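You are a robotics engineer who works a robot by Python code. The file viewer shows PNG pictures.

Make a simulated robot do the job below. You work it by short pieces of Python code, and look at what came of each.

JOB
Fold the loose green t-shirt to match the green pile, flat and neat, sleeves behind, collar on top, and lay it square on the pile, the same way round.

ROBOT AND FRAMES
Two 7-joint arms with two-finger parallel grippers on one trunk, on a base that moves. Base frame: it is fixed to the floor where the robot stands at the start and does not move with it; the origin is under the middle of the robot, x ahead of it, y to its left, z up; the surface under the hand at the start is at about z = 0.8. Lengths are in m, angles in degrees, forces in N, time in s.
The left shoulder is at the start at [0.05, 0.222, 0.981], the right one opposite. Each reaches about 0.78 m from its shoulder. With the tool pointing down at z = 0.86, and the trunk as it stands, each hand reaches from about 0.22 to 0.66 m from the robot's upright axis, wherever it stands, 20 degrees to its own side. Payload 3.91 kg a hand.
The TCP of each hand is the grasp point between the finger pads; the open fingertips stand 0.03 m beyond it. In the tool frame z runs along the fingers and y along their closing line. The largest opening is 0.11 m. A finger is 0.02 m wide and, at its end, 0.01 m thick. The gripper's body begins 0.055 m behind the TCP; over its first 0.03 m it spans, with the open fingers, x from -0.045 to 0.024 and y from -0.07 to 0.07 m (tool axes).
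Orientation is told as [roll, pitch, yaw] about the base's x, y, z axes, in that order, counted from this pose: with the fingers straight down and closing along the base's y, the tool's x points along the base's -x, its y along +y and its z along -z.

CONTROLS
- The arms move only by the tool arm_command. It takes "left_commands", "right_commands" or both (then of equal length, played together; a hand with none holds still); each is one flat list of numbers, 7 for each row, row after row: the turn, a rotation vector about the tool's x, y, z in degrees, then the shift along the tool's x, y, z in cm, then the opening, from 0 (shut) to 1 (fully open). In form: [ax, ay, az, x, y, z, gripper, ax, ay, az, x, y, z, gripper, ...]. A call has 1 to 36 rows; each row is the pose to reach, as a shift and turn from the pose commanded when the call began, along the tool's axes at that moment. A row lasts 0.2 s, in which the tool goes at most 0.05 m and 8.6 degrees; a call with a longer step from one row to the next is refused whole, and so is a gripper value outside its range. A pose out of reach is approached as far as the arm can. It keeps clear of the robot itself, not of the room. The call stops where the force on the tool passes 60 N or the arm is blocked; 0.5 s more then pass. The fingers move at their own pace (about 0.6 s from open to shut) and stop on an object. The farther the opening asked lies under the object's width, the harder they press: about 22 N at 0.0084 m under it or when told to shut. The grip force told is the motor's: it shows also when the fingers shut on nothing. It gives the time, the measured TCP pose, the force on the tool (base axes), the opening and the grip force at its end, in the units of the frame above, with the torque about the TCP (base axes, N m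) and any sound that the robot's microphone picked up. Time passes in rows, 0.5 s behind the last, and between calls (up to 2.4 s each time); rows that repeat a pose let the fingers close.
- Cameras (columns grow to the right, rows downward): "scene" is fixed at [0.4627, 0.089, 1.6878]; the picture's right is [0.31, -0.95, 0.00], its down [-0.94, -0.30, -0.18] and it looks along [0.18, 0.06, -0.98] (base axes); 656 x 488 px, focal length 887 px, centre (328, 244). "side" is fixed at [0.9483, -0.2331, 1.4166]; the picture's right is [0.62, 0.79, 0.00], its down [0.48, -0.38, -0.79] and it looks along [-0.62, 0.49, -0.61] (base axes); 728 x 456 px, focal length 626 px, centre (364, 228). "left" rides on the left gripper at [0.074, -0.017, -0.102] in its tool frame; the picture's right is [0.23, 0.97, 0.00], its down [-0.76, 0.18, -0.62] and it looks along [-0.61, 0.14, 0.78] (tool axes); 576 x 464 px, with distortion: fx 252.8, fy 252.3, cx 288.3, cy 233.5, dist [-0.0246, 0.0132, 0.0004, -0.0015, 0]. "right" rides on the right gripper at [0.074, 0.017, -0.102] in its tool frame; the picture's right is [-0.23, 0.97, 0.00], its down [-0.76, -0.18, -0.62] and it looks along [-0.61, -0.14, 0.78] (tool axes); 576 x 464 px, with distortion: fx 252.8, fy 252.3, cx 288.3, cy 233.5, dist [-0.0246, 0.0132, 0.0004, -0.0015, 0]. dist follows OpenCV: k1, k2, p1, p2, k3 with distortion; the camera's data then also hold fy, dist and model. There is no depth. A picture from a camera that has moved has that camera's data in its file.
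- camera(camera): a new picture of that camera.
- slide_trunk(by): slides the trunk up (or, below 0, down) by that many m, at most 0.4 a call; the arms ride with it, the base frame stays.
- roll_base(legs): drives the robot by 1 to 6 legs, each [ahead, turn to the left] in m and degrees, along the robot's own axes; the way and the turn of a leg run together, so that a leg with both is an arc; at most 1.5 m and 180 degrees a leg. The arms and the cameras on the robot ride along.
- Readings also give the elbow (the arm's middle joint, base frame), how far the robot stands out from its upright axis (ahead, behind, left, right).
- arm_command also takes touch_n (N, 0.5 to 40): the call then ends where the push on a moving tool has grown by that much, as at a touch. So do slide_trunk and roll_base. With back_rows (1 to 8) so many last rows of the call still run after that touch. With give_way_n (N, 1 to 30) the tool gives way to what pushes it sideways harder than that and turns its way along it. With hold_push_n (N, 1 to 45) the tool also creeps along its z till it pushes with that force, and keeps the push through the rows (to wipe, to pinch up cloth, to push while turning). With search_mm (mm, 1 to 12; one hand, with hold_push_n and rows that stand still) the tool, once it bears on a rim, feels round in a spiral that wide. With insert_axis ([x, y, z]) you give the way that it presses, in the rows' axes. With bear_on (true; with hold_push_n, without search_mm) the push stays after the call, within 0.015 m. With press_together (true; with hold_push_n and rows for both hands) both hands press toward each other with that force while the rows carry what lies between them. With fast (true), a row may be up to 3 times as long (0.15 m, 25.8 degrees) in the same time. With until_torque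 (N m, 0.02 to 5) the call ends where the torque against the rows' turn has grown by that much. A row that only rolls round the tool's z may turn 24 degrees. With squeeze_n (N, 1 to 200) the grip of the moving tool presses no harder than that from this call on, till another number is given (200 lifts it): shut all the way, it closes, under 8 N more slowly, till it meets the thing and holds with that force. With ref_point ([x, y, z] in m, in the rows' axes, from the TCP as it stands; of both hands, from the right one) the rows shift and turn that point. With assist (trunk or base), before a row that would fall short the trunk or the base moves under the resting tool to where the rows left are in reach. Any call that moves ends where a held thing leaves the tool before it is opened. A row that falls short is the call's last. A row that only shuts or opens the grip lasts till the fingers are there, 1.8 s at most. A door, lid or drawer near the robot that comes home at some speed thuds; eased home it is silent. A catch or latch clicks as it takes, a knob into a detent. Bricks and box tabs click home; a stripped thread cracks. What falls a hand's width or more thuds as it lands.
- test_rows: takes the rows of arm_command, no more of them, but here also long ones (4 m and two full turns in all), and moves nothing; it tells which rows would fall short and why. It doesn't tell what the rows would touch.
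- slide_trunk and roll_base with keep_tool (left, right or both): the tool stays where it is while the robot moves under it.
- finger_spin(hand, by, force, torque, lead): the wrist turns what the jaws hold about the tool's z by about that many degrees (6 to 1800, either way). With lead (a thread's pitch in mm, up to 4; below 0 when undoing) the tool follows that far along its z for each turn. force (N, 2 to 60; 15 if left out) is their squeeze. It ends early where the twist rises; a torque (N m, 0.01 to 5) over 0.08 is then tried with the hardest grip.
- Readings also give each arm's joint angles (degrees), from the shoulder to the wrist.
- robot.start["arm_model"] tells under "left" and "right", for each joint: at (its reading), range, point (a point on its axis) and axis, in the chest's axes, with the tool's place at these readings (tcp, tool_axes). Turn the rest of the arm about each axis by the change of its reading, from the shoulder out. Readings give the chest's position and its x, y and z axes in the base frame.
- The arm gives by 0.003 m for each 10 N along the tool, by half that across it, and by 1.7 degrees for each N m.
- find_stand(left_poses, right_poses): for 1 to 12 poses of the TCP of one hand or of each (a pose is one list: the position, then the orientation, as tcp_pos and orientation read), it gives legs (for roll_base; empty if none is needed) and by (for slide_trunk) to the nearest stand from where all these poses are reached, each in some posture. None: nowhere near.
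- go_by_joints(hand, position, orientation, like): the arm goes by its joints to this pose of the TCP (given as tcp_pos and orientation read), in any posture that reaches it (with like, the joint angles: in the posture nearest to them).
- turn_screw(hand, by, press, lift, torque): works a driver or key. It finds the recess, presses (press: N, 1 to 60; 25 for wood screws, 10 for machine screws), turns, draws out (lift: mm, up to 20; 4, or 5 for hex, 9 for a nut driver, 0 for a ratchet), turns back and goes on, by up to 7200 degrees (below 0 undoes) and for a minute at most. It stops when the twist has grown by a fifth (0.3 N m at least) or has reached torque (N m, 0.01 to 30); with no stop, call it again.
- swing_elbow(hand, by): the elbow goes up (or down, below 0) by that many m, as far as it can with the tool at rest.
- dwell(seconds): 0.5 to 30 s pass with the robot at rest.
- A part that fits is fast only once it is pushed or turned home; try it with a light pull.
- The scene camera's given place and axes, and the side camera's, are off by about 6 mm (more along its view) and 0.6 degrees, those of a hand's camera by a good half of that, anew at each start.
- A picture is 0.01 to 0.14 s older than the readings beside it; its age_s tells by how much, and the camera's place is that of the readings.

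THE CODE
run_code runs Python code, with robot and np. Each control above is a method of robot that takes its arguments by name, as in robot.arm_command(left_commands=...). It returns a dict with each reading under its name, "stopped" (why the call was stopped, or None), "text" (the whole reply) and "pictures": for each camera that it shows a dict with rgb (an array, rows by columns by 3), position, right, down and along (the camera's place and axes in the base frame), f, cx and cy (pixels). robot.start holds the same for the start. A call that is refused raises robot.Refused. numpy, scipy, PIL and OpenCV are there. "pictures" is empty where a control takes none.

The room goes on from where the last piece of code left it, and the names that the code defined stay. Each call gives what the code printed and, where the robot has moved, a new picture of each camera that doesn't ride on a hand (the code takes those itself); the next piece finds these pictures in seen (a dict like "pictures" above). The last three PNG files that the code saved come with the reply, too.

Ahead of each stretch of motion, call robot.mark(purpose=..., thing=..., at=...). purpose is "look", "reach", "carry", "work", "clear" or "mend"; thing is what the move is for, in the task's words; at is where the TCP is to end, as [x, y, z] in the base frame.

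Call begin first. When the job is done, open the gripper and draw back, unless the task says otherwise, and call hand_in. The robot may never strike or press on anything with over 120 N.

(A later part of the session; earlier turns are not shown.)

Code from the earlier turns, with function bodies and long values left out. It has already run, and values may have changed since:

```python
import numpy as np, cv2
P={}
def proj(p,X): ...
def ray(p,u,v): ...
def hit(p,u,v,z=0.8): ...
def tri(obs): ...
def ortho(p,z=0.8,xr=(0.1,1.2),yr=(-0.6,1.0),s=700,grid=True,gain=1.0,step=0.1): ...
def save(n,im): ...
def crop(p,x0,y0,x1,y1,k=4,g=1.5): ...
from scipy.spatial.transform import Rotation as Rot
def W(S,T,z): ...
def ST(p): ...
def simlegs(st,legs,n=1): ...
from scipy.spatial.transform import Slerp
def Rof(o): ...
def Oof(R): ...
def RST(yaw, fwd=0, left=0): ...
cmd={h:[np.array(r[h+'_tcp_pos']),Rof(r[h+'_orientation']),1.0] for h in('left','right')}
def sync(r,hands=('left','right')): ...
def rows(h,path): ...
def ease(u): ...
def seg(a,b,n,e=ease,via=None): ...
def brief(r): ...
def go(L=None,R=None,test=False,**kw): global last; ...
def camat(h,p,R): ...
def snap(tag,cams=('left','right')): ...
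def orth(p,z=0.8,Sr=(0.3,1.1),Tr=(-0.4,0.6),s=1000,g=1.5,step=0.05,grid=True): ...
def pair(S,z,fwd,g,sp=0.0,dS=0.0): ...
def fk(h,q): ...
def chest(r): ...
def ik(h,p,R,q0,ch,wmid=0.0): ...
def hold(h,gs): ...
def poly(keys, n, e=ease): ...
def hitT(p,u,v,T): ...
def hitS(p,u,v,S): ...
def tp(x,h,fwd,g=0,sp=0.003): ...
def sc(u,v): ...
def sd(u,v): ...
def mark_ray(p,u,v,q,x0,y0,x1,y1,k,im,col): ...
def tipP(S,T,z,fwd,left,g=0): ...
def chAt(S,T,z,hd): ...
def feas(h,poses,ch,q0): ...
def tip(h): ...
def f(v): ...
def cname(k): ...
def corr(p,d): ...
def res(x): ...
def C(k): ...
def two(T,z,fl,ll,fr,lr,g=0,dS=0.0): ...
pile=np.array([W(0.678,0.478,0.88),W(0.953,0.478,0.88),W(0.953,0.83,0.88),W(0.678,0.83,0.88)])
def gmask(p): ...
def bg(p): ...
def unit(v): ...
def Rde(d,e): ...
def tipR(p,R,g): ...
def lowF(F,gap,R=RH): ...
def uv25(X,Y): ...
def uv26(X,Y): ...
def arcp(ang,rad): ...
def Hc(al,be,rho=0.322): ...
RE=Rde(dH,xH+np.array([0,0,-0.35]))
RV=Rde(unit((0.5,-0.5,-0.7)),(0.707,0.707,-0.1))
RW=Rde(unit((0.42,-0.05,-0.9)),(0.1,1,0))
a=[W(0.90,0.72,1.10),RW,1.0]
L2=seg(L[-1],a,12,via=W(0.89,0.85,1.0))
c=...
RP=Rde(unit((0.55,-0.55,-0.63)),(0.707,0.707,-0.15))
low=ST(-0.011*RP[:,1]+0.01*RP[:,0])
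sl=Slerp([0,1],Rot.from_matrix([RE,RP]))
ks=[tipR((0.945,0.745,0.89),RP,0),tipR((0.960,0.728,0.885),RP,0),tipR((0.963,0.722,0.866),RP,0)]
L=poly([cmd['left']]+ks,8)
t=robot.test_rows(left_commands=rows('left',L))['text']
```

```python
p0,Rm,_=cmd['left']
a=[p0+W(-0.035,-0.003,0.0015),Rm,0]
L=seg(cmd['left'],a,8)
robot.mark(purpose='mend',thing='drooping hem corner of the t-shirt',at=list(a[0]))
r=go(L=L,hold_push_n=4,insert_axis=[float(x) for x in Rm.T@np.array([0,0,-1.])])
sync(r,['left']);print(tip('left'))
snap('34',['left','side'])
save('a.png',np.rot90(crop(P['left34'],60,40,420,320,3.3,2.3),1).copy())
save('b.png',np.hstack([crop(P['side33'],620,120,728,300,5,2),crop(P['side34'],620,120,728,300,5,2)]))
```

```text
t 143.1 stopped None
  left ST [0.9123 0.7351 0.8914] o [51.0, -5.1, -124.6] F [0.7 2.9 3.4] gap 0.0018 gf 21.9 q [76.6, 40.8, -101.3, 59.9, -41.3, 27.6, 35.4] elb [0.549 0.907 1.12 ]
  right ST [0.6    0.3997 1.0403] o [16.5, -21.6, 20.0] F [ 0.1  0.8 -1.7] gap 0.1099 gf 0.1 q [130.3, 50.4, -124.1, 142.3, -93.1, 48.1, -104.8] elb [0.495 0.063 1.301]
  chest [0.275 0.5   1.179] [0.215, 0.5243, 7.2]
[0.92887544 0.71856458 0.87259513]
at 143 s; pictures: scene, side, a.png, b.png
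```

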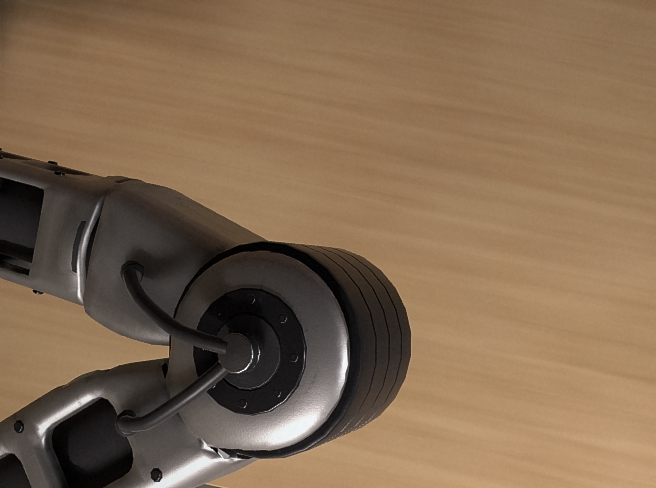

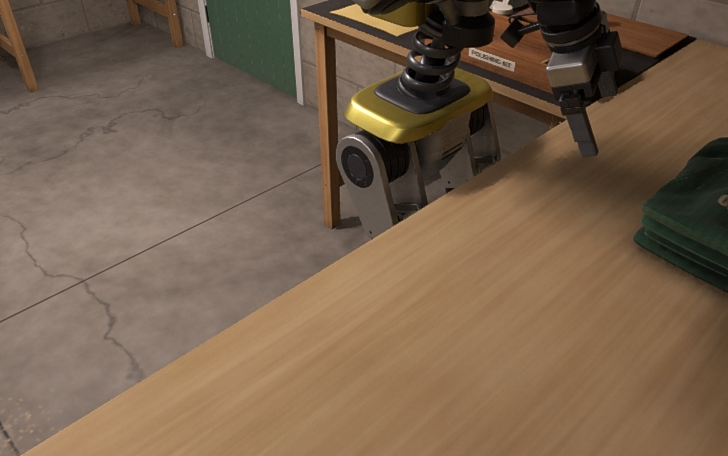

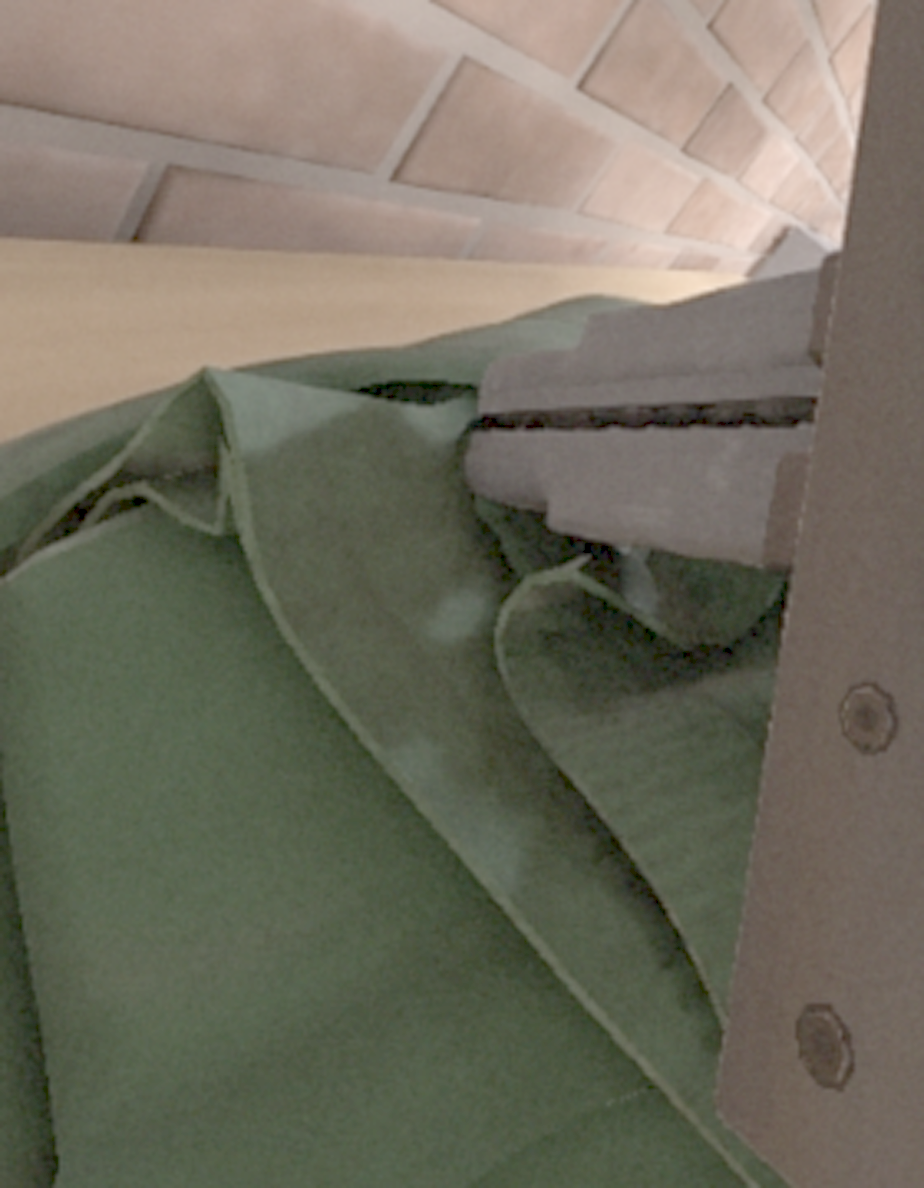

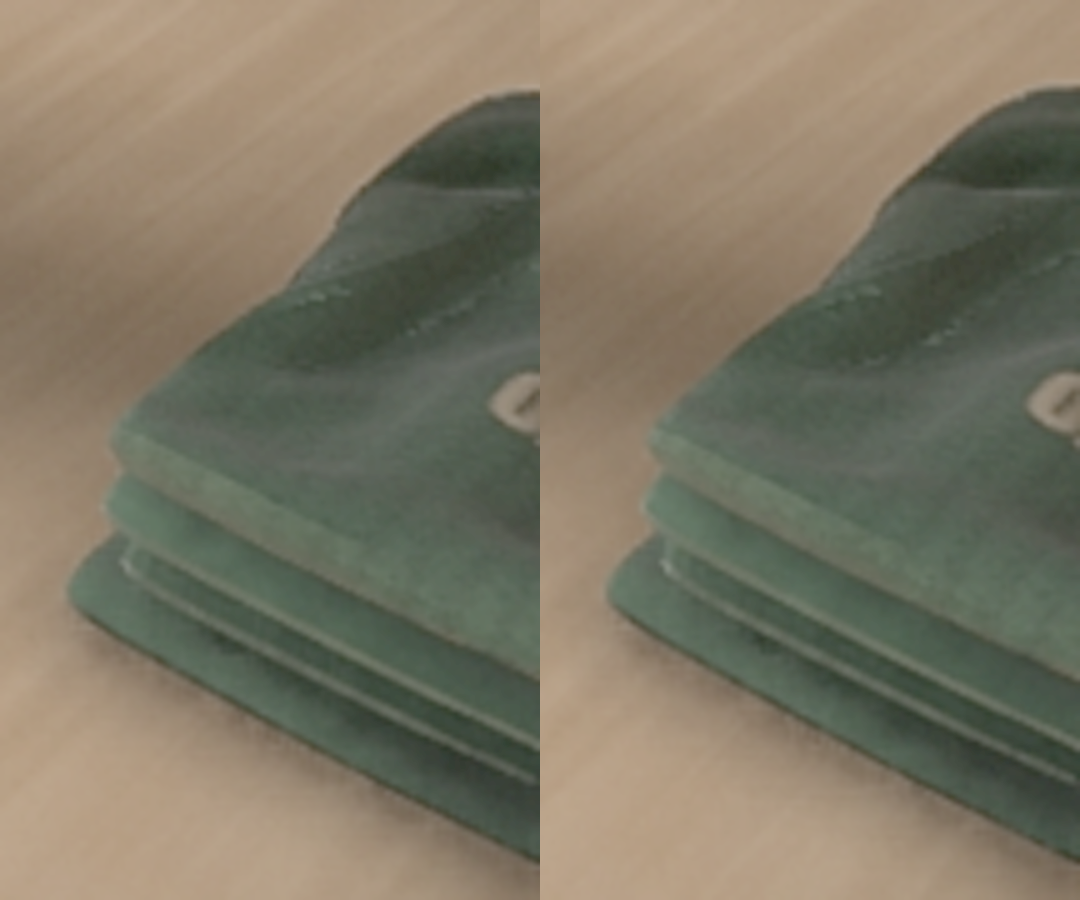

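```python
cmd['left'][0]=cmd['left'][0]+np.array([0,0,-0.0005])
sl=Slerp([0,1],Rot.from_matrix([RP,RE]))
ks=[tipR((0.922,0.722,0.90),RP,0),tipR(Hc(16,14,0.305),RP,0),tipR(Hc(21,23,0.322),RP,0),tipR(Hc(19,28,0.324),RP,0)]+[tipR(Hc(al,be,rho),sl(u).as_matrix(),0) for al,be,rho,u in[(13,23,0.324,0.4),(7,14,0.325,0.8),(3.2,7,0.327,0.95)]]+[tipR((0.948,0.801,0.882),RE,0)]
L=poly([cmd['left']]+ks,28)
t=robot.test_rows(left_commands=rows('left',L))['text'];print(t)
if t.startswith('every'):
    robot.mark(purpose='mend',thing='refold the far side of the t-shirt at the shoulder',at=list(L[-1][0]))
    r=go(L=L)
    snap('35',['left','right'])
    save('a.png',np.rot90(crop(P['left35'],100,40,460,320,3.3,2.3),1).copy())
    save('b.png',crop(P['right35'],230,70,576,330,3,2.2))
```

```text
every row is in reach
t 151.6 stopped None
  left ST [0.9289 0.8203 0.8956] o [60.4, -15.2, -123.2] F [-1.7  1.2  1.1] gap 0.0018 gf 22.0 q [67.6, 36.7, -85.7, 30.6, -22.1, 50.8, 13.9] elb [0.551 0.889 1.085]
  right ST [0.6001 0.3998 1.0402] o [16.5, -21.6, 20.0] F [ 0.3  1.2 -1.3] gap 0.1099 gf 0.1 q [130.3, 50.4, -124.1, 142.4, -93.1, 48.1, -104.8] elb [0.495 0.063 1.302]
  chest [0.275 0.5   1.179] [0.215, 0.5243, 7.3]
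at 152 s; pictures: scene, side, a.png, b.png
```

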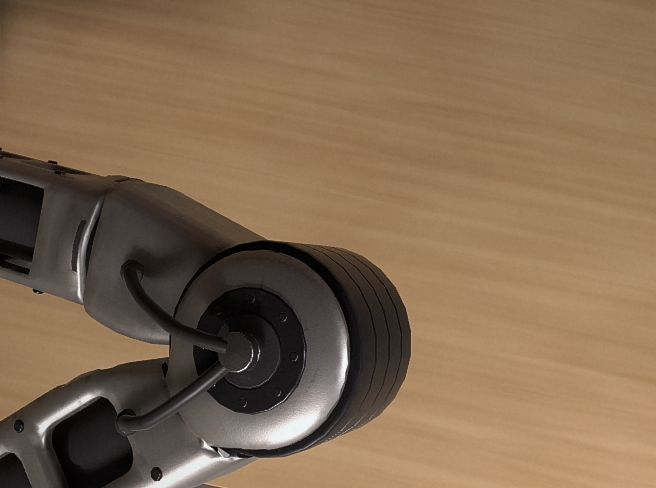

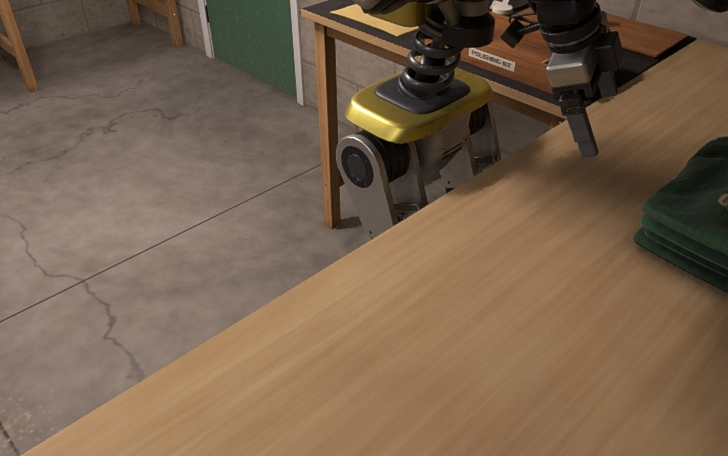

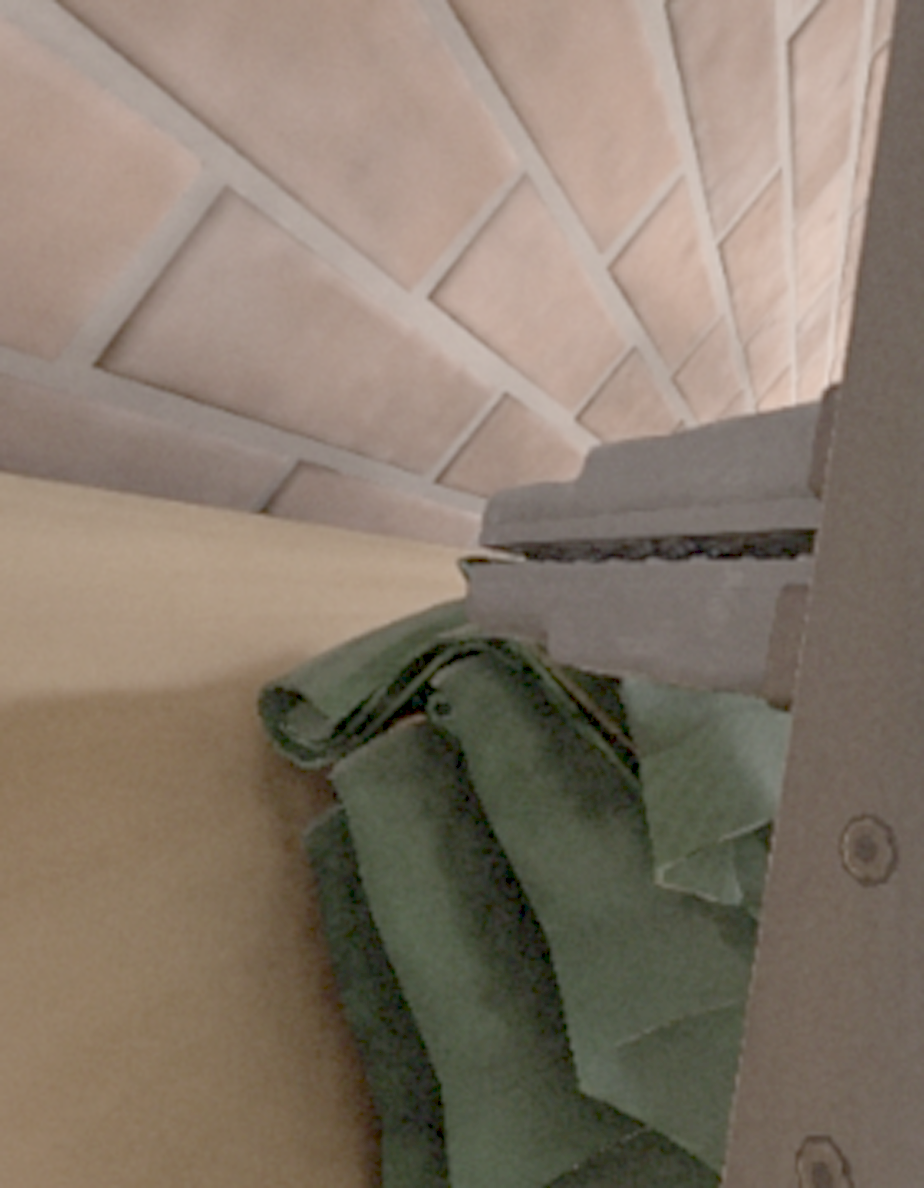

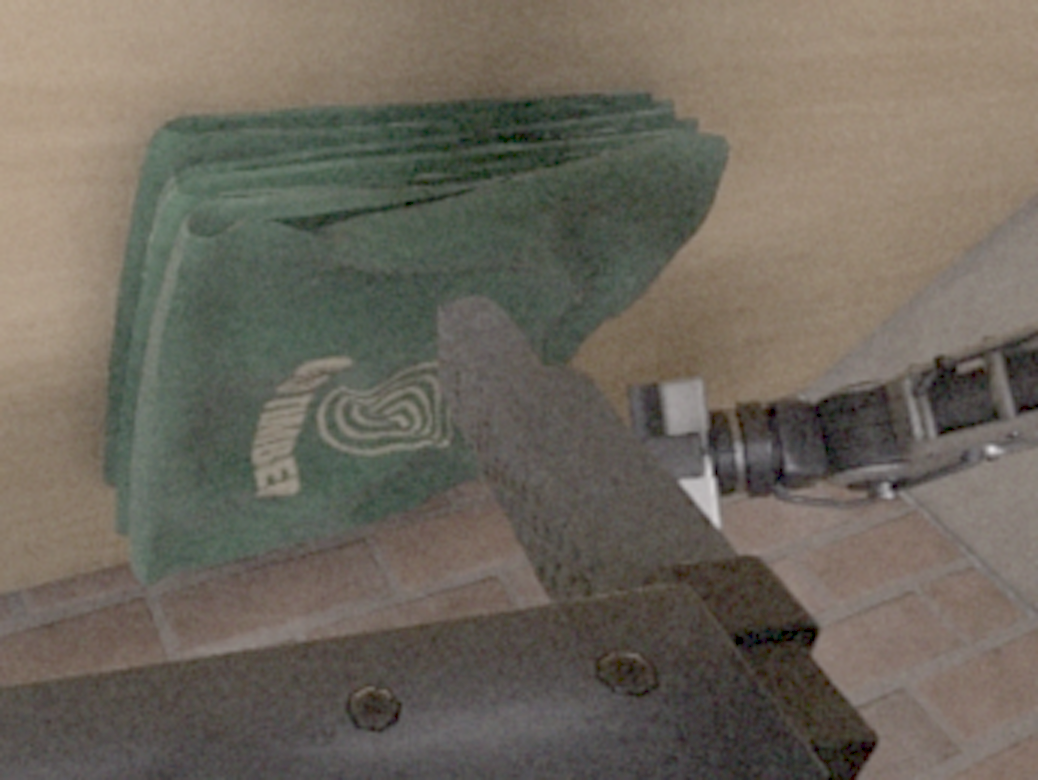

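```python
for p,R in[(W(0.73,0.56,1.15),RST(20,5,8)),(W(0.74,0.58,1.16),RST(12,5,6))]:
    c=camat('right',p,R);print(np.round(ST(c['position']),3),np.round(proj(c,pile)).tolist())
a=[W(0.73,0.58,1.15),RST(12,5,6),1.0]
Rr=seg(cmd['right'],a,10)
t=robot.test_rows(right_commands=rows('right',Rr))['text'];print(t)
if t.startswith('every'):
    robot.mark(purpose='look',thing='folded t-shirt on the green pile',at=list(a[0]))
    r=go(R=Rr)
    snap('36',['right'])
    save('a.png',crop(P['right36'],80,0,500,290,2.6,2.0))
    im=orth(C('right36'),0.875,(0.6,1.02),(0.42,0.92),2000,g=2.0)
    cv2.rectangle(im,(int((0.92-0.803)*2000),int((1.02-0.953)*2000)),(int((0.92-0.478)*2000),int((1.02-0.678)*2000)),(255,0,0),1)
    save('b.png',im)
```

```text
[0.646 0.538 1.243] [[186.0, 21.0], [210.0, 216.0], [387.0, 218.0], [467.0, 61.0]]
[0.655 0.571 1.255] [[170.0, 27.0], [220.0, 216.0], [402.0, 202.0], [467.0, 18.0]]
every row is in reach
t 154.1 stopped None
  left ST [0.9289 0.8205 0.896 ] o [60.4, -15.2, -123.1] F [-1.9  0.8  1.1] gap 0.0018 gf 22.6 q [67.7, 36.7, -85.7, 30.7, -22.2, 50.7, 14.0] elb [0.551 0.89  1.085]
  right ST [0.7292 0.5801 1.1504] o [4.7, -6.1, 17.8] F [-0.8  0.7 -0.2] gap 0.1099 gf 0.0 q [123.7, -0.5, -106.9, 70.2, -54.9, 80.1, -126.0] elb [0.579 0.305 1.339]
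  chest [0.275 0.5   1.179] [0.215, 0.5243, 7.2]
at 154 s; pictures: scene, side, a.png, b.png
```

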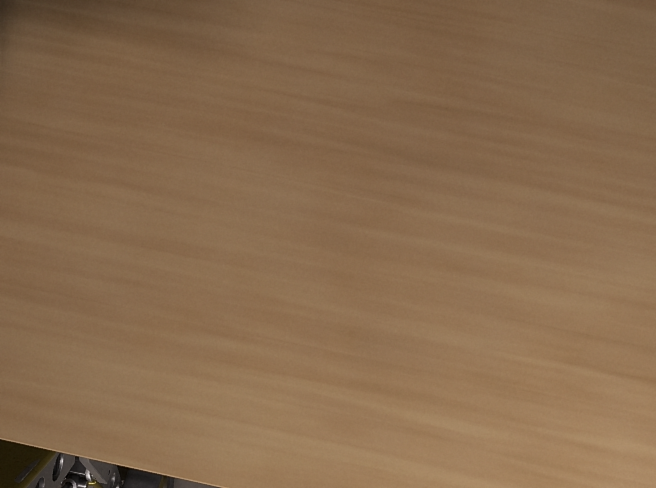

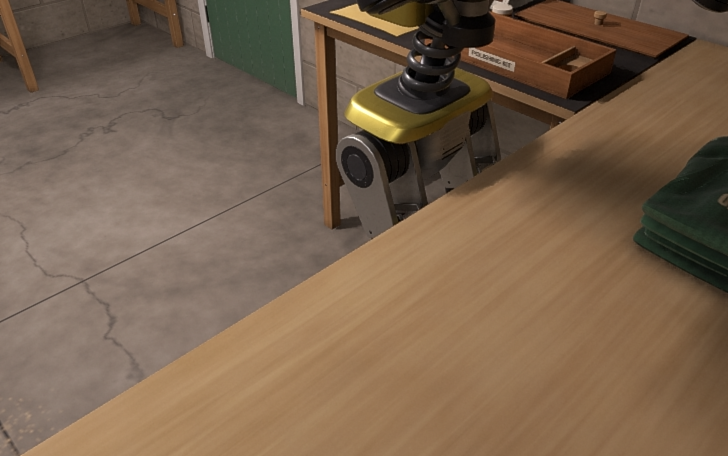

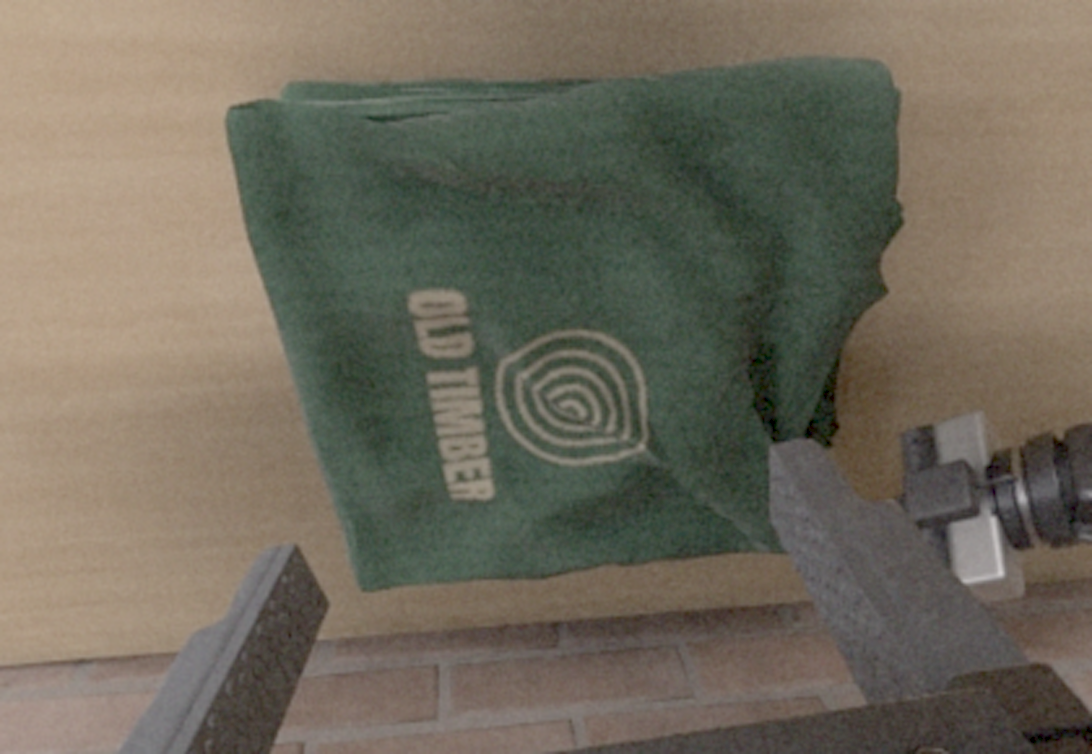

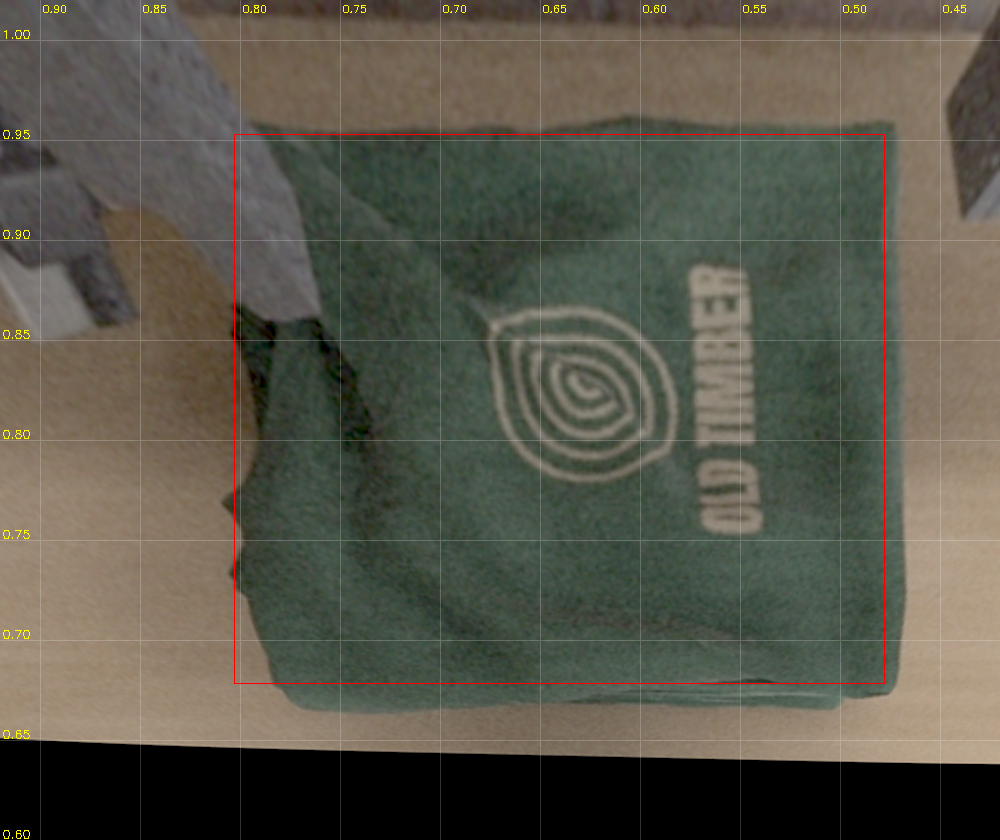

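```python
sl=Slerp([0,1],Rot.from_matrix([RE,RV]))
ks=[((0.949,0.800,0.879),0,0),((0.950,0.801,0.879),0,0.14),((0.950,0.803,0.879),0.05,0.2),((0.948,0.815,0.879),0.15,0.22),((0.944,0.831,0.881),0.3,0.24),((0.936,0.848,0.888),0.45,0.3),((0.92,0.86,0.903),0.6,0.36)]
L=[tipR(p,sl(u).as_matrix(),g) for p,u,g in ks]
RN=Rde(unit((0.15,-0.83,-0.54)),(1,0.15,0))
a=tipR((0.74,0.87,0.93),RN,0.36)
print(np.round(ST(camat('left',a[0],a[1])['position']),3),np.round(ST(RN[:,1]),2))
L2=seg(L[-1],a,12,via=W(0.82,0.91,0.955))
t=robot.test_rows(left_commands=rows('left',L+L2))['text'];print(t)
if t.startswith('every'):
    robot.mark(purpose='mend',thing='near shoulder of the folded t-shirt',at=list(a[0]))
    r=go(L=L+L2)
    snap('37',['left','right'])
    save('a.png',crop(P['right37'],80,0,500,290,2.6,2.0))
    im=orth(C('right37'),0.875,(0.6,1.02),(0.42,0.92),2000,g=2.0)
    cv2.rectangle(im,(int((0.92-0.803)*2000),int((1.02-0.953)*2000)),(int((0.92-0.478)*2000),int((1.02-0.678)*2000)),(255,0,0),1)
    save('b.png',im)
    save('c.png',np.rot90(crop(P['left37'],100,0,480,330,3.2,2.3),1).copy())
```

```text
[0.792 1.001 0.988] [ 0.08 -0.53  0.84]
every row is in reach
t 158.4 stopped None
  left ST [0.7341 0.8952 0.947 ] o [57.1, 0.7, -164.1] F [-0.7  2.1  1.2] gap 0.0395 gf 0.1 q [71.9, 68.8, -90.2, 62.4, -28.9, 78.3, -15.0] elb [0.437 0.996 1.139]
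  right ST [0.7297 0.5797 1.1504] o [4.7, -6.2, 17.8] F [-0.8  0.5  0.3] gap 0.1099 gf 0.1 q [123.8, -0.4, -106.9, 70.3, -54.9, 80.0, -126.0] elb [0.579 0.304 1.339]
  chest [0.275 0.5   1.178] [0.215, 0.5243, 7.2]
at 158 s; pictures: scene, side, a.png, b.png, c.png
```

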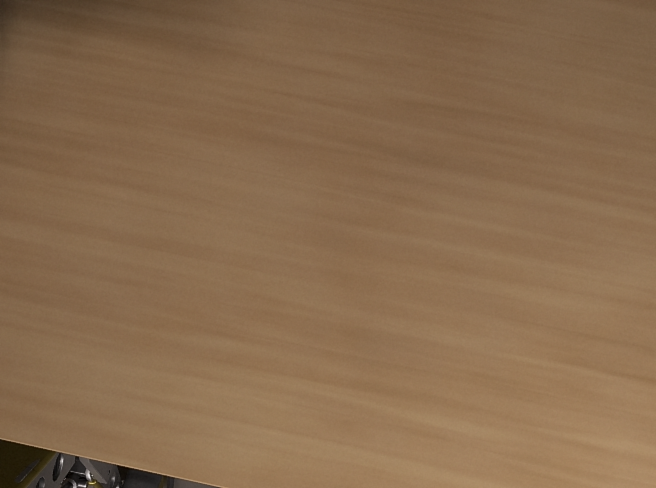

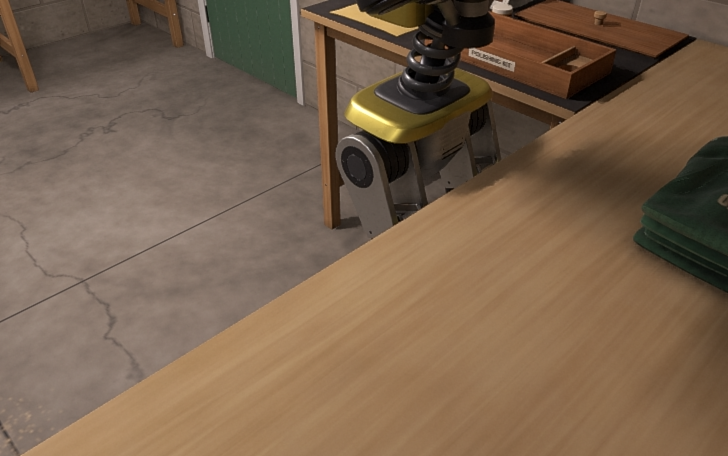

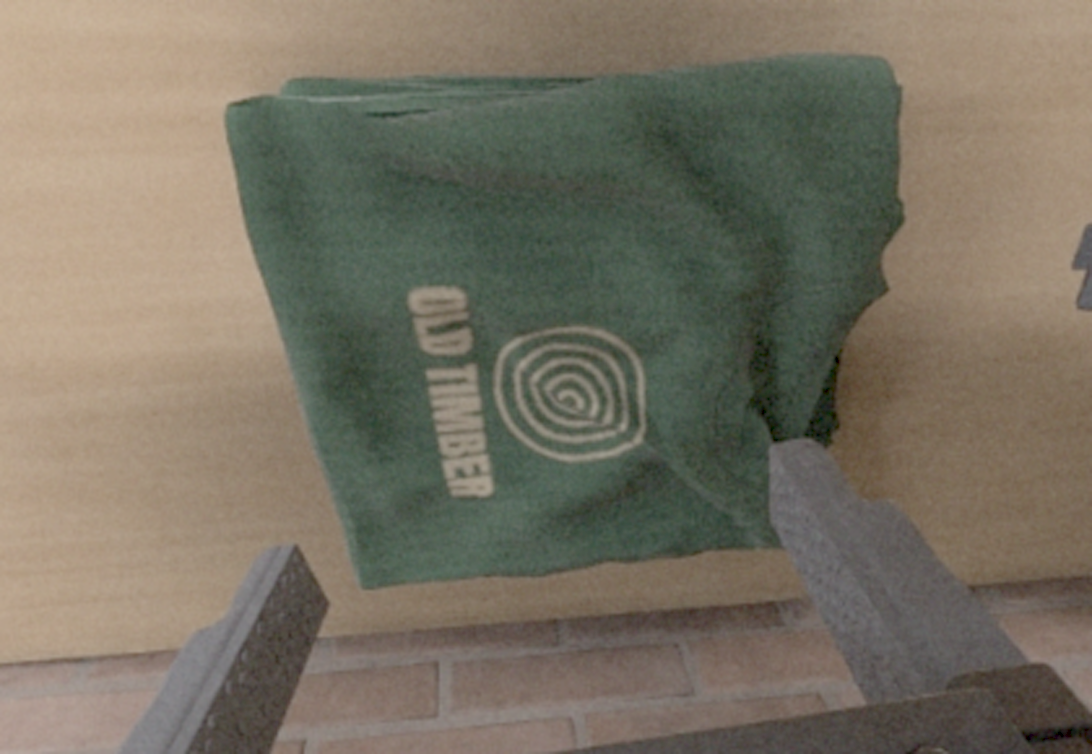

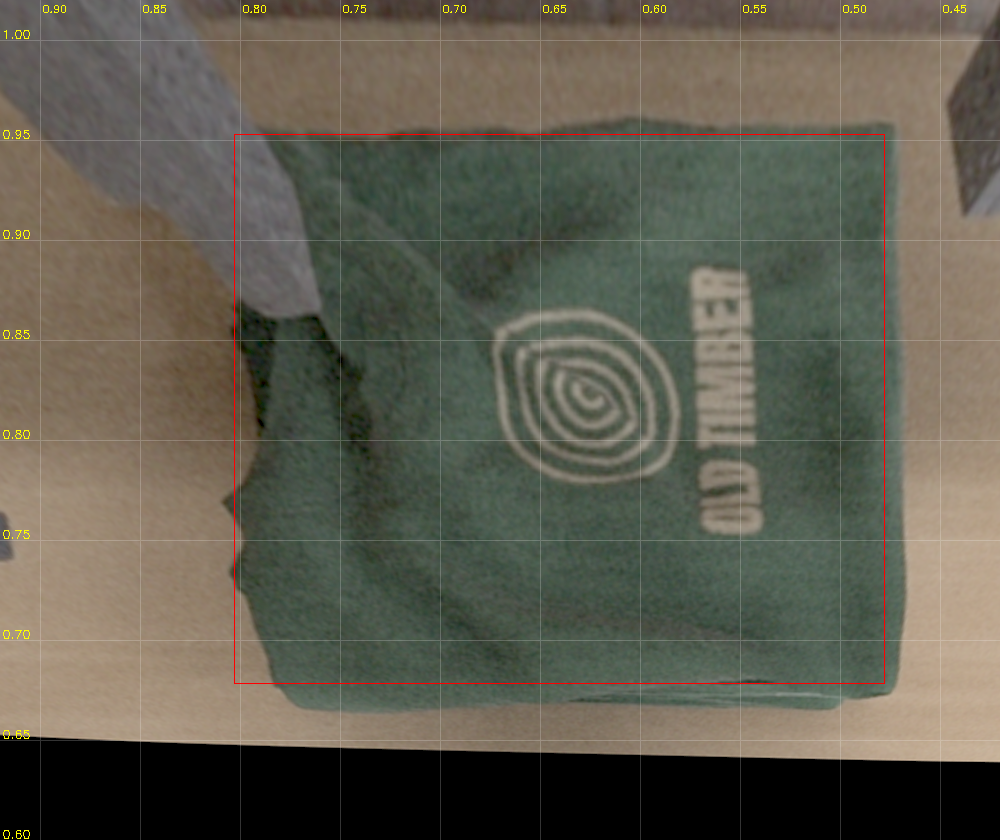

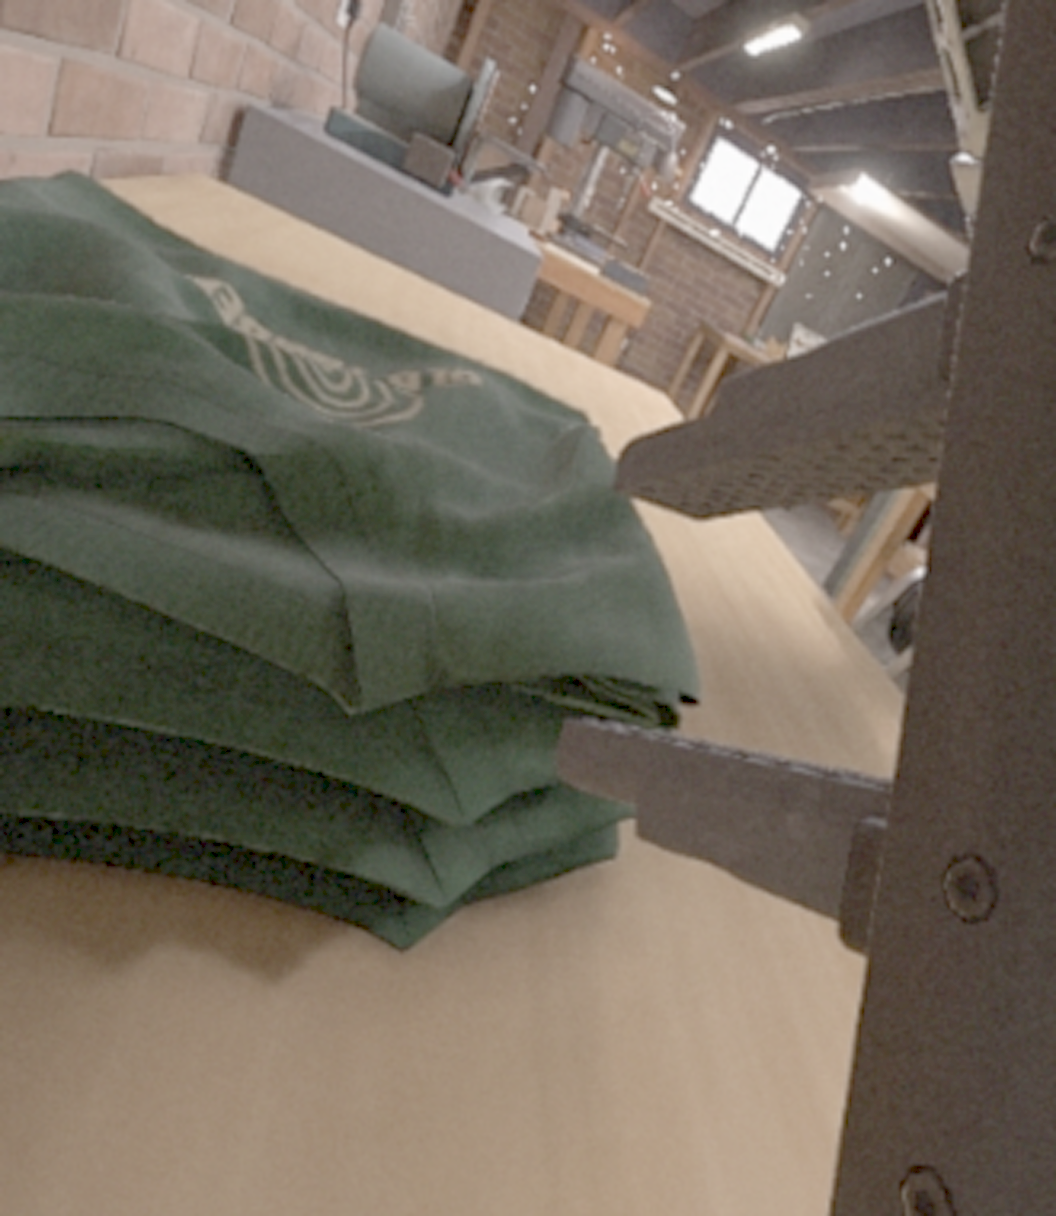

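```python
def uv37(X,Y): return 100+(1215.5-Y)/3.2-0.5,(X+0.5)/3.2-0.5
def uvr(X,Y): return 80+(X+.5)/2.6-.5,(Y+.5)/2.6-.5
for n,a_,b_ in[('neck',(352,712),(888,290)),('pile neck',(470,822),(904,218)),('crease',(697,698),(884,60))]:
    X,e=tri([(C('left37'),*uv37(*a_)),(C('right37'),*uvr(*b_))]);print(n,np.round(ST(X),4),e)
for X,Y in[(437,690),(480,682),(520,682),(560,678),(600,675),(660,685),(675,720),(600,715)]:
    print((X,Y),[np.round(ST(hit(C('left37'),*uv37(X,Y),z))[:2],3).tolist() for z in(0.858,0.865,0.872)])
save('a.png',np.rot90(crop(P['left37'],220,90,320,240,8,2.8),1).copy())
save('b.png',orth(C('right37'),0.865,(0.64,0.82),(0.70,0.86),5000,g=2.4,step=0.02))
```

```text
neck [0.7733 0.8198 0.8585] [array([ 1.2, -2.2]), array([ 0.6, -1.3])]
pile neck [0.7386 0.8285 0.8396] [array([ 1.7, -3.6]), array([ 1.4, -2.4])]
crease [0.6666 0.7771 0.865 ] [array([ 0.4, -1.2]), array([ 0.9, -1.4])]
(437, 690) [[0.751, 0.801], [0.753, 0.812], [0.756, 0.823]]
(480, 682) [[0.739, 0.792], [0.742, 0.803], [0.745, 0.814]]
(520, 682) [[0.727, 0.786], [0.73, 0.798], [0.734, 0.809]]
(560, 678) [[0.713, 0.777], [0.717, 0.789], [0.721, 0.801]]
(600, 675) [[0.697, 0.768], [0.702, 0.781], [0.707, 0.793]]
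(660, 685) [[0.673, 0.763], [0.679, 0.776], [0.686, 0.789]]
(675, 720) [[0.672, 0.784], [0.678, 0.795], [0.685, 0.807]]
(600, 715) [[0.701, 0.792], [0.706, 0.804], [0.711, 0.815]]
at 158 s; pictures: a.png, b.png
```

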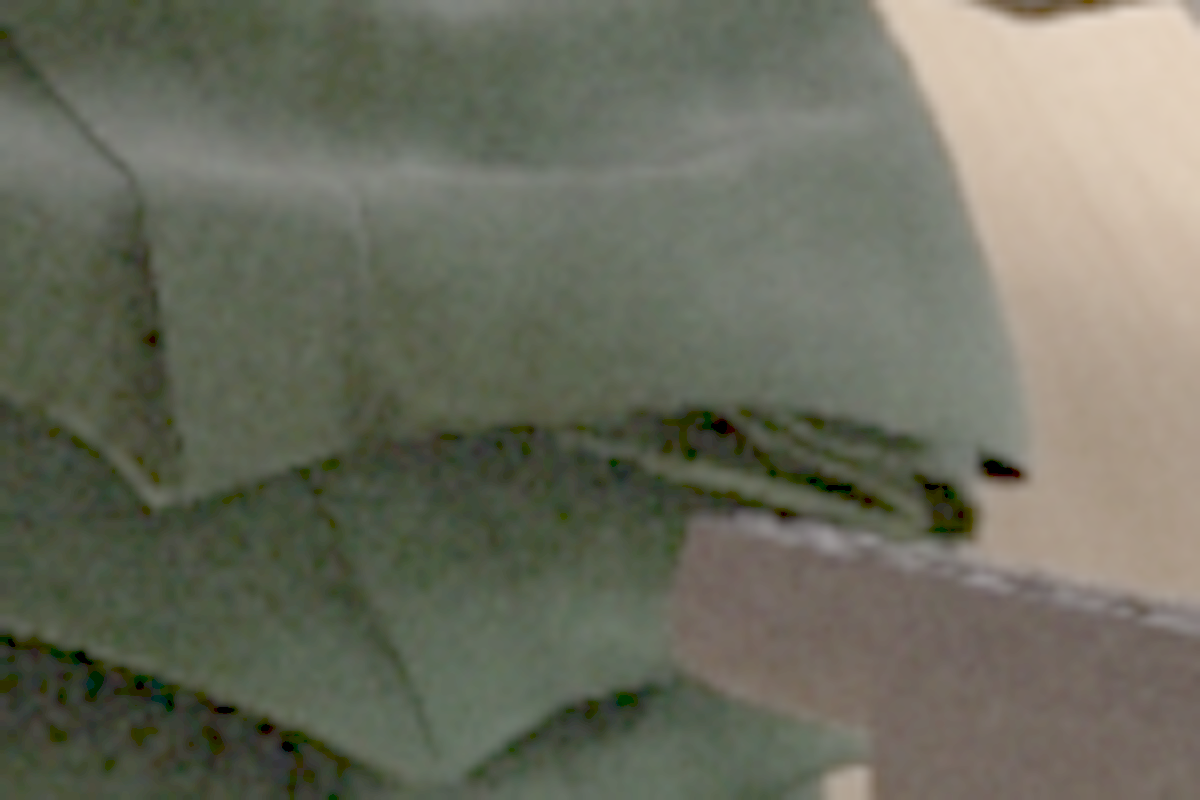

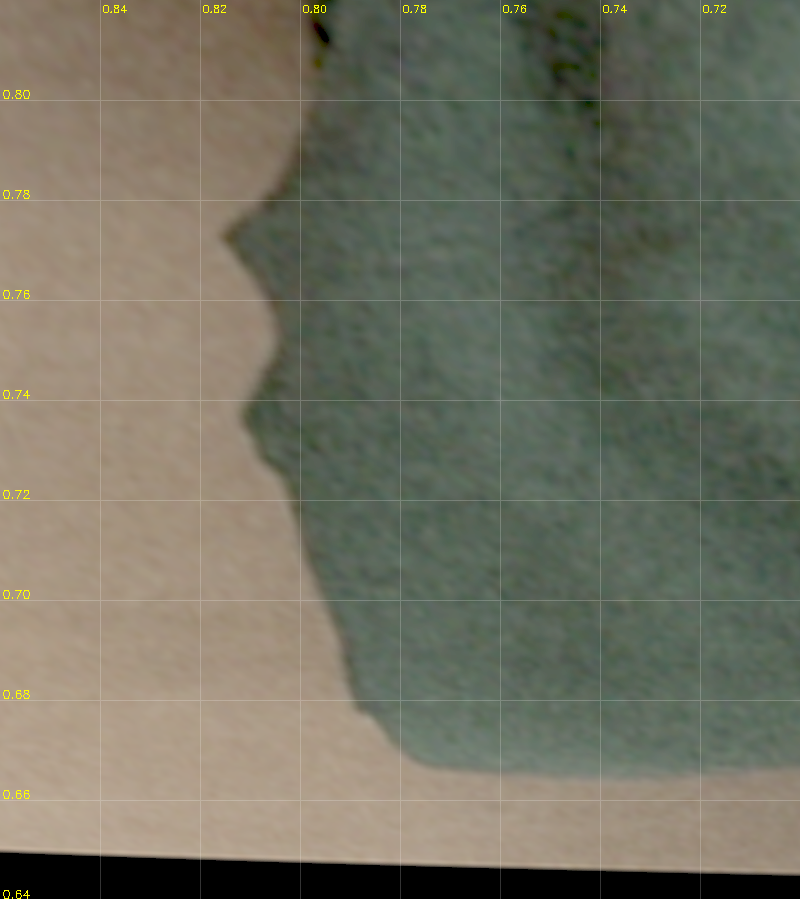

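```python
dN=unit((0.19,-0.69,-0.69));xN=unit((0.69,0.19,0));RN=Rde(dN,xN)
a=lowF((0.713,0.816,0.8655),0.03,RN)
b=[W(0.60,0.55,1.13),RST(15,14,6),1.0]
print(np.round(proj(camat('right',b[0],b[1]),pile)).tolist())
L=seg(cmd['left'],a,9,via=W(0.712,0.86,0.92));Rr=seg(cmd['right'],b,9)
t=robot.test_rows(left_commands=rows('left',L),right_commands=rows('right',Rr))['text'];print(t)
if t.startswith('every'):
    robot.mark(purpose='mend',thing='near shoulder of the folded t-shirt',at=list(a[0]))
    r=go(L,Rr)
    snap('38',['left','right'])
    save('a.png',np.rot90(crop(P['left38'],180,100,380,300,5.5,2.5),1).copy())
    save('b.png',crop(P['right38'],130,30,500,290,3,2.0))
```

```text
[[214.0, 120.0], [239.0, 241.0], [393.0, 232.0], [461.0, 117.0]]
every row is in reach
t 160.7 stopped None
  left ST [0.7087 0.827  0.8975] o [45.9, 0.0, -158.6] F [-1.6  0.2  2.2] gap 0.0297 gf 0.0 q [71.1, 74.0, -94.9, 88.3, -43.6, 53.1, 2.5] elb [0.412 1.005 1.144]
  right ST [0.5999 0.5497 1.13  ] o [2.2, -15.2, 20.1] F [-1.6  0.4 -1.9] gap 0.1099 gf 0.0 q [138.1, 9.0, -105.7, 111.5, -61.2, 65.0, -99.7] elb [0.532 0.255 1.396]
  chest [0.275 0.5   1.179] [0.215, 0.5243, 7.2]
at 161 s; pictures: scene, side, a.png, b.png
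```

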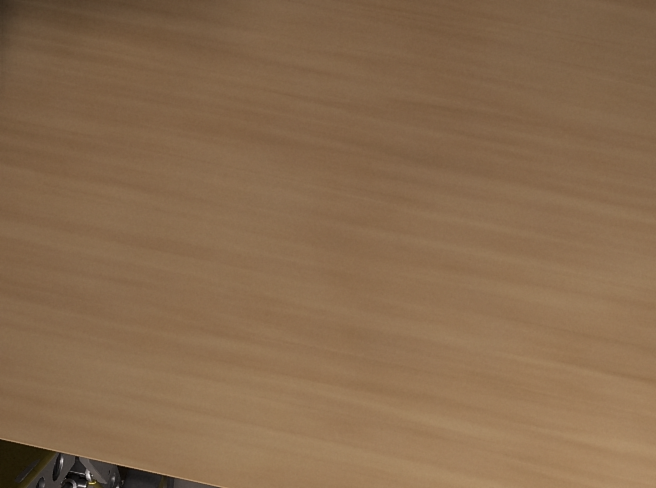

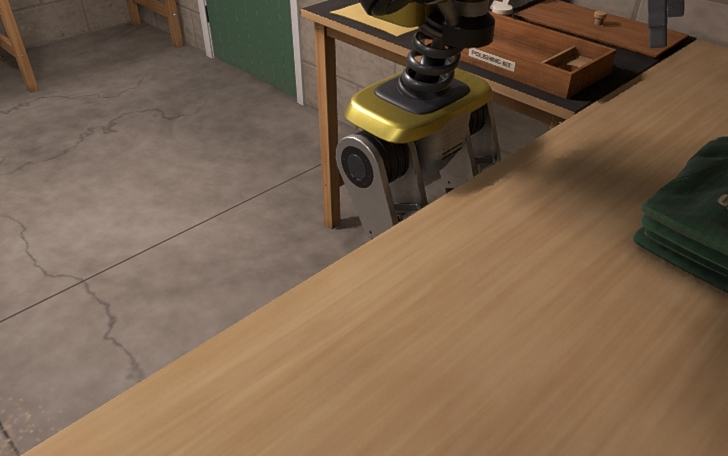

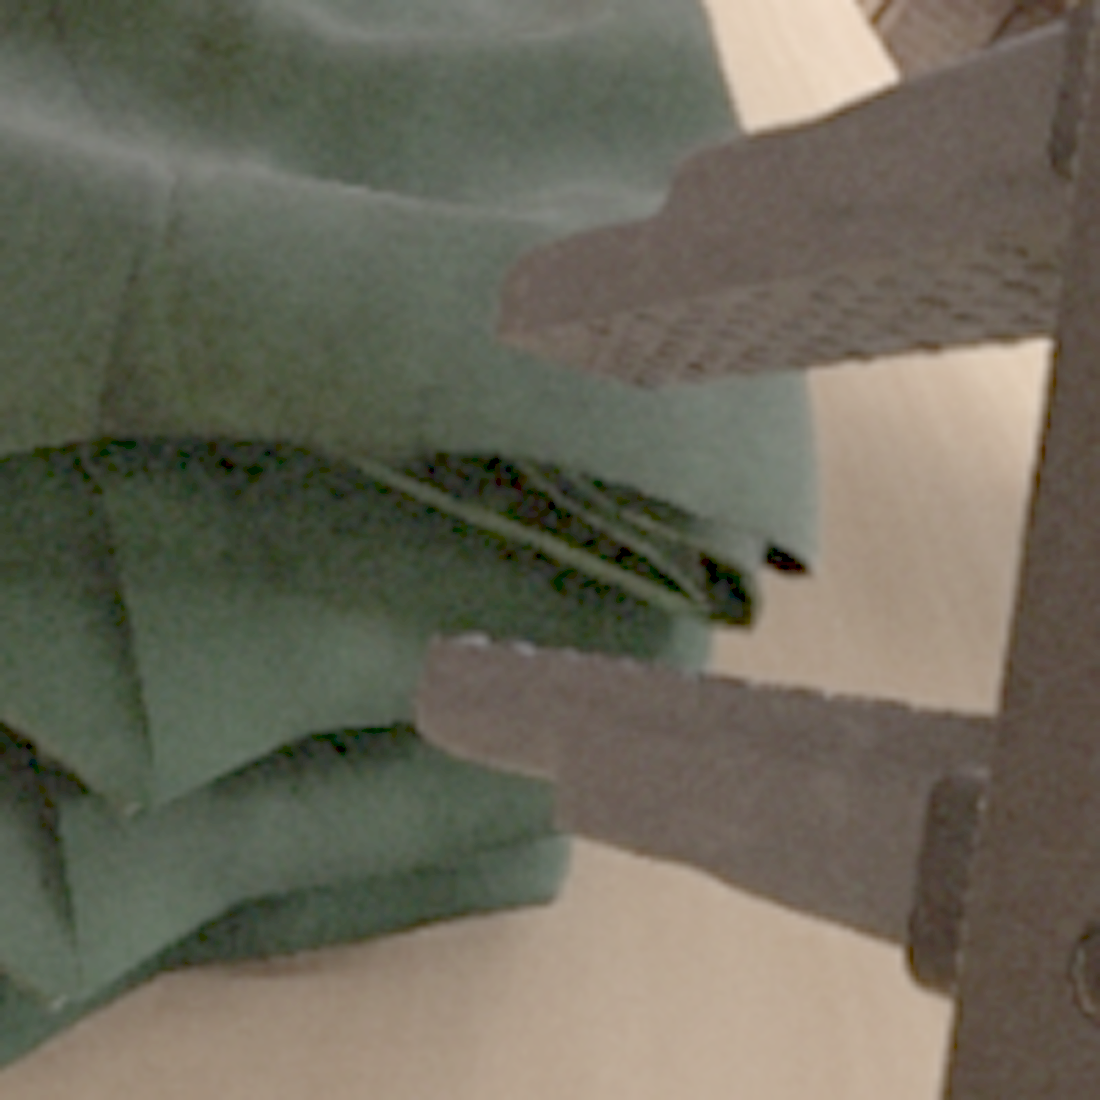

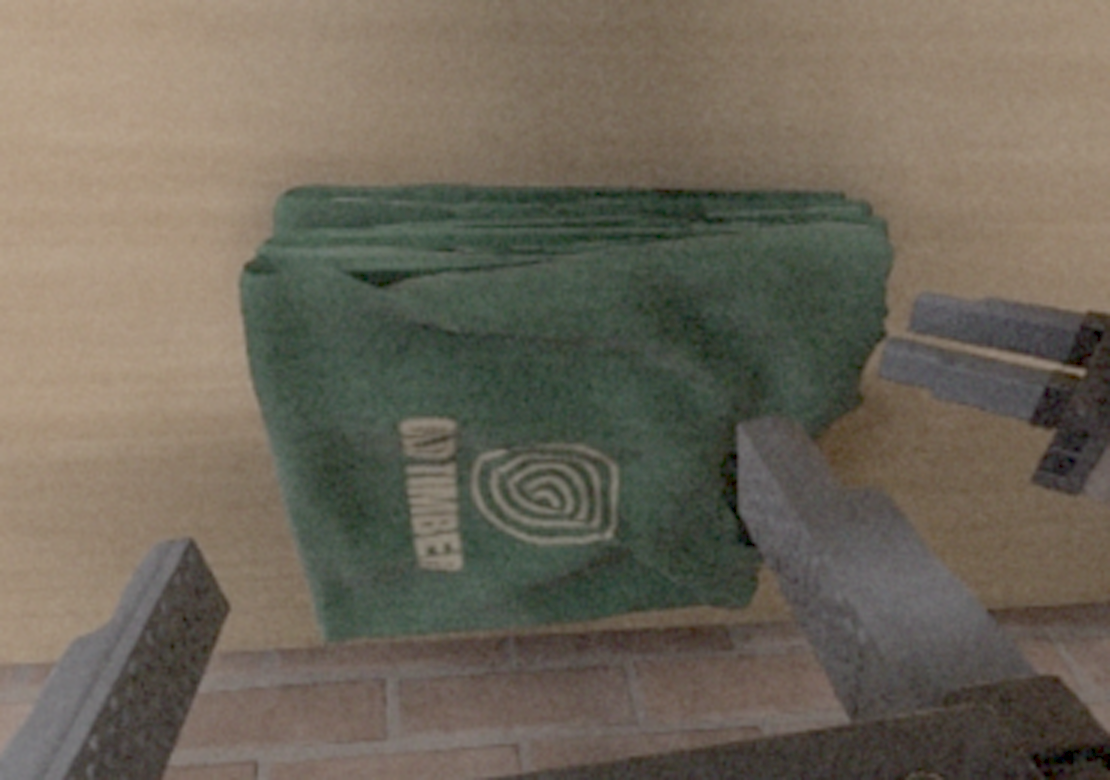

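```python
import inspect
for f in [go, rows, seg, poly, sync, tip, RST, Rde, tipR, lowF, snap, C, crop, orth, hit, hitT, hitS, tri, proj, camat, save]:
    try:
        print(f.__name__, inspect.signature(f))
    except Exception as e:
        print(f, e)
snap('39',['scene','side','left','right'])
print({h:(np.round(ST(cmd[h][0]),4),cmd[h][2]) for h in cmd})
save('l39',P['left39']['rgb']); save('r39',P['right39']['rgb']); save('s39',P['side39']['rgb'])
```

```text
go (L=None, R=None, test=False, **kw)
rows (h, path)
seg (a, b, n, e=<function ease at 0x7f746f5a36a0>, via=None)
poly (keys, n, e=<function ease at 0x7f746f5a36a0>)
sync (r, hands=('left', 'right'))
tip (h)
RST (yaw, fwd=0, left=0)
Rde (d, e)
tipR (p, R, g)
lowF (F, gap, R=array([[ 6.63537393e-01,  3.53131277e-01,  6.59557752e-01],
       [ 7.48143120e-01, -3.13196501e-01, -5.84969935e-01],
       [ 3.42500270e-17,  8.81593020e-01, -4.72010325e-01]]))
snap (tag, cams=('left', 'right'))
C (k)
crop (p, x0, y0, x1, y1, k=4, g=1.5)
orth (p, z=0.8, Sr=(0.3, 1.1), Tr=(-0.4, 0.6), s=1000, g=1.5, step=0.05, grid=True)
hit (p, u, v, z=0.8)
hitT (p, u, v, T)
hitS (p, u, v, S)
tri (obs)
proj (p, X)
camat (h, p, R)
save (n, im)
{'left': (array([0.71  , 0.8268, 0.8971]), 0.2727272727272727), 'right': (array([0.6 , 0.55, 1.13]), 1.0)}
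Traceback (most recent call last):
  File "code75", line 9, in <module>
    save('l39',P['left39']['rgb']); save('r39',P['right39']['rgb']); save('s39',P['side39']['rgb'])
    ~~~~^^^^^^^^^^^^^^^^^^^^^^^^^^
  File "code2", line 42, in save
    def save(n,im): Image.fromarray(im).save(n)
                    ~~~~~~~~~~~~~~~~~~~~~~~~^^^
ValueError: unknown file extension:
at 161 s; pictures: none, as the robot has not moved
```

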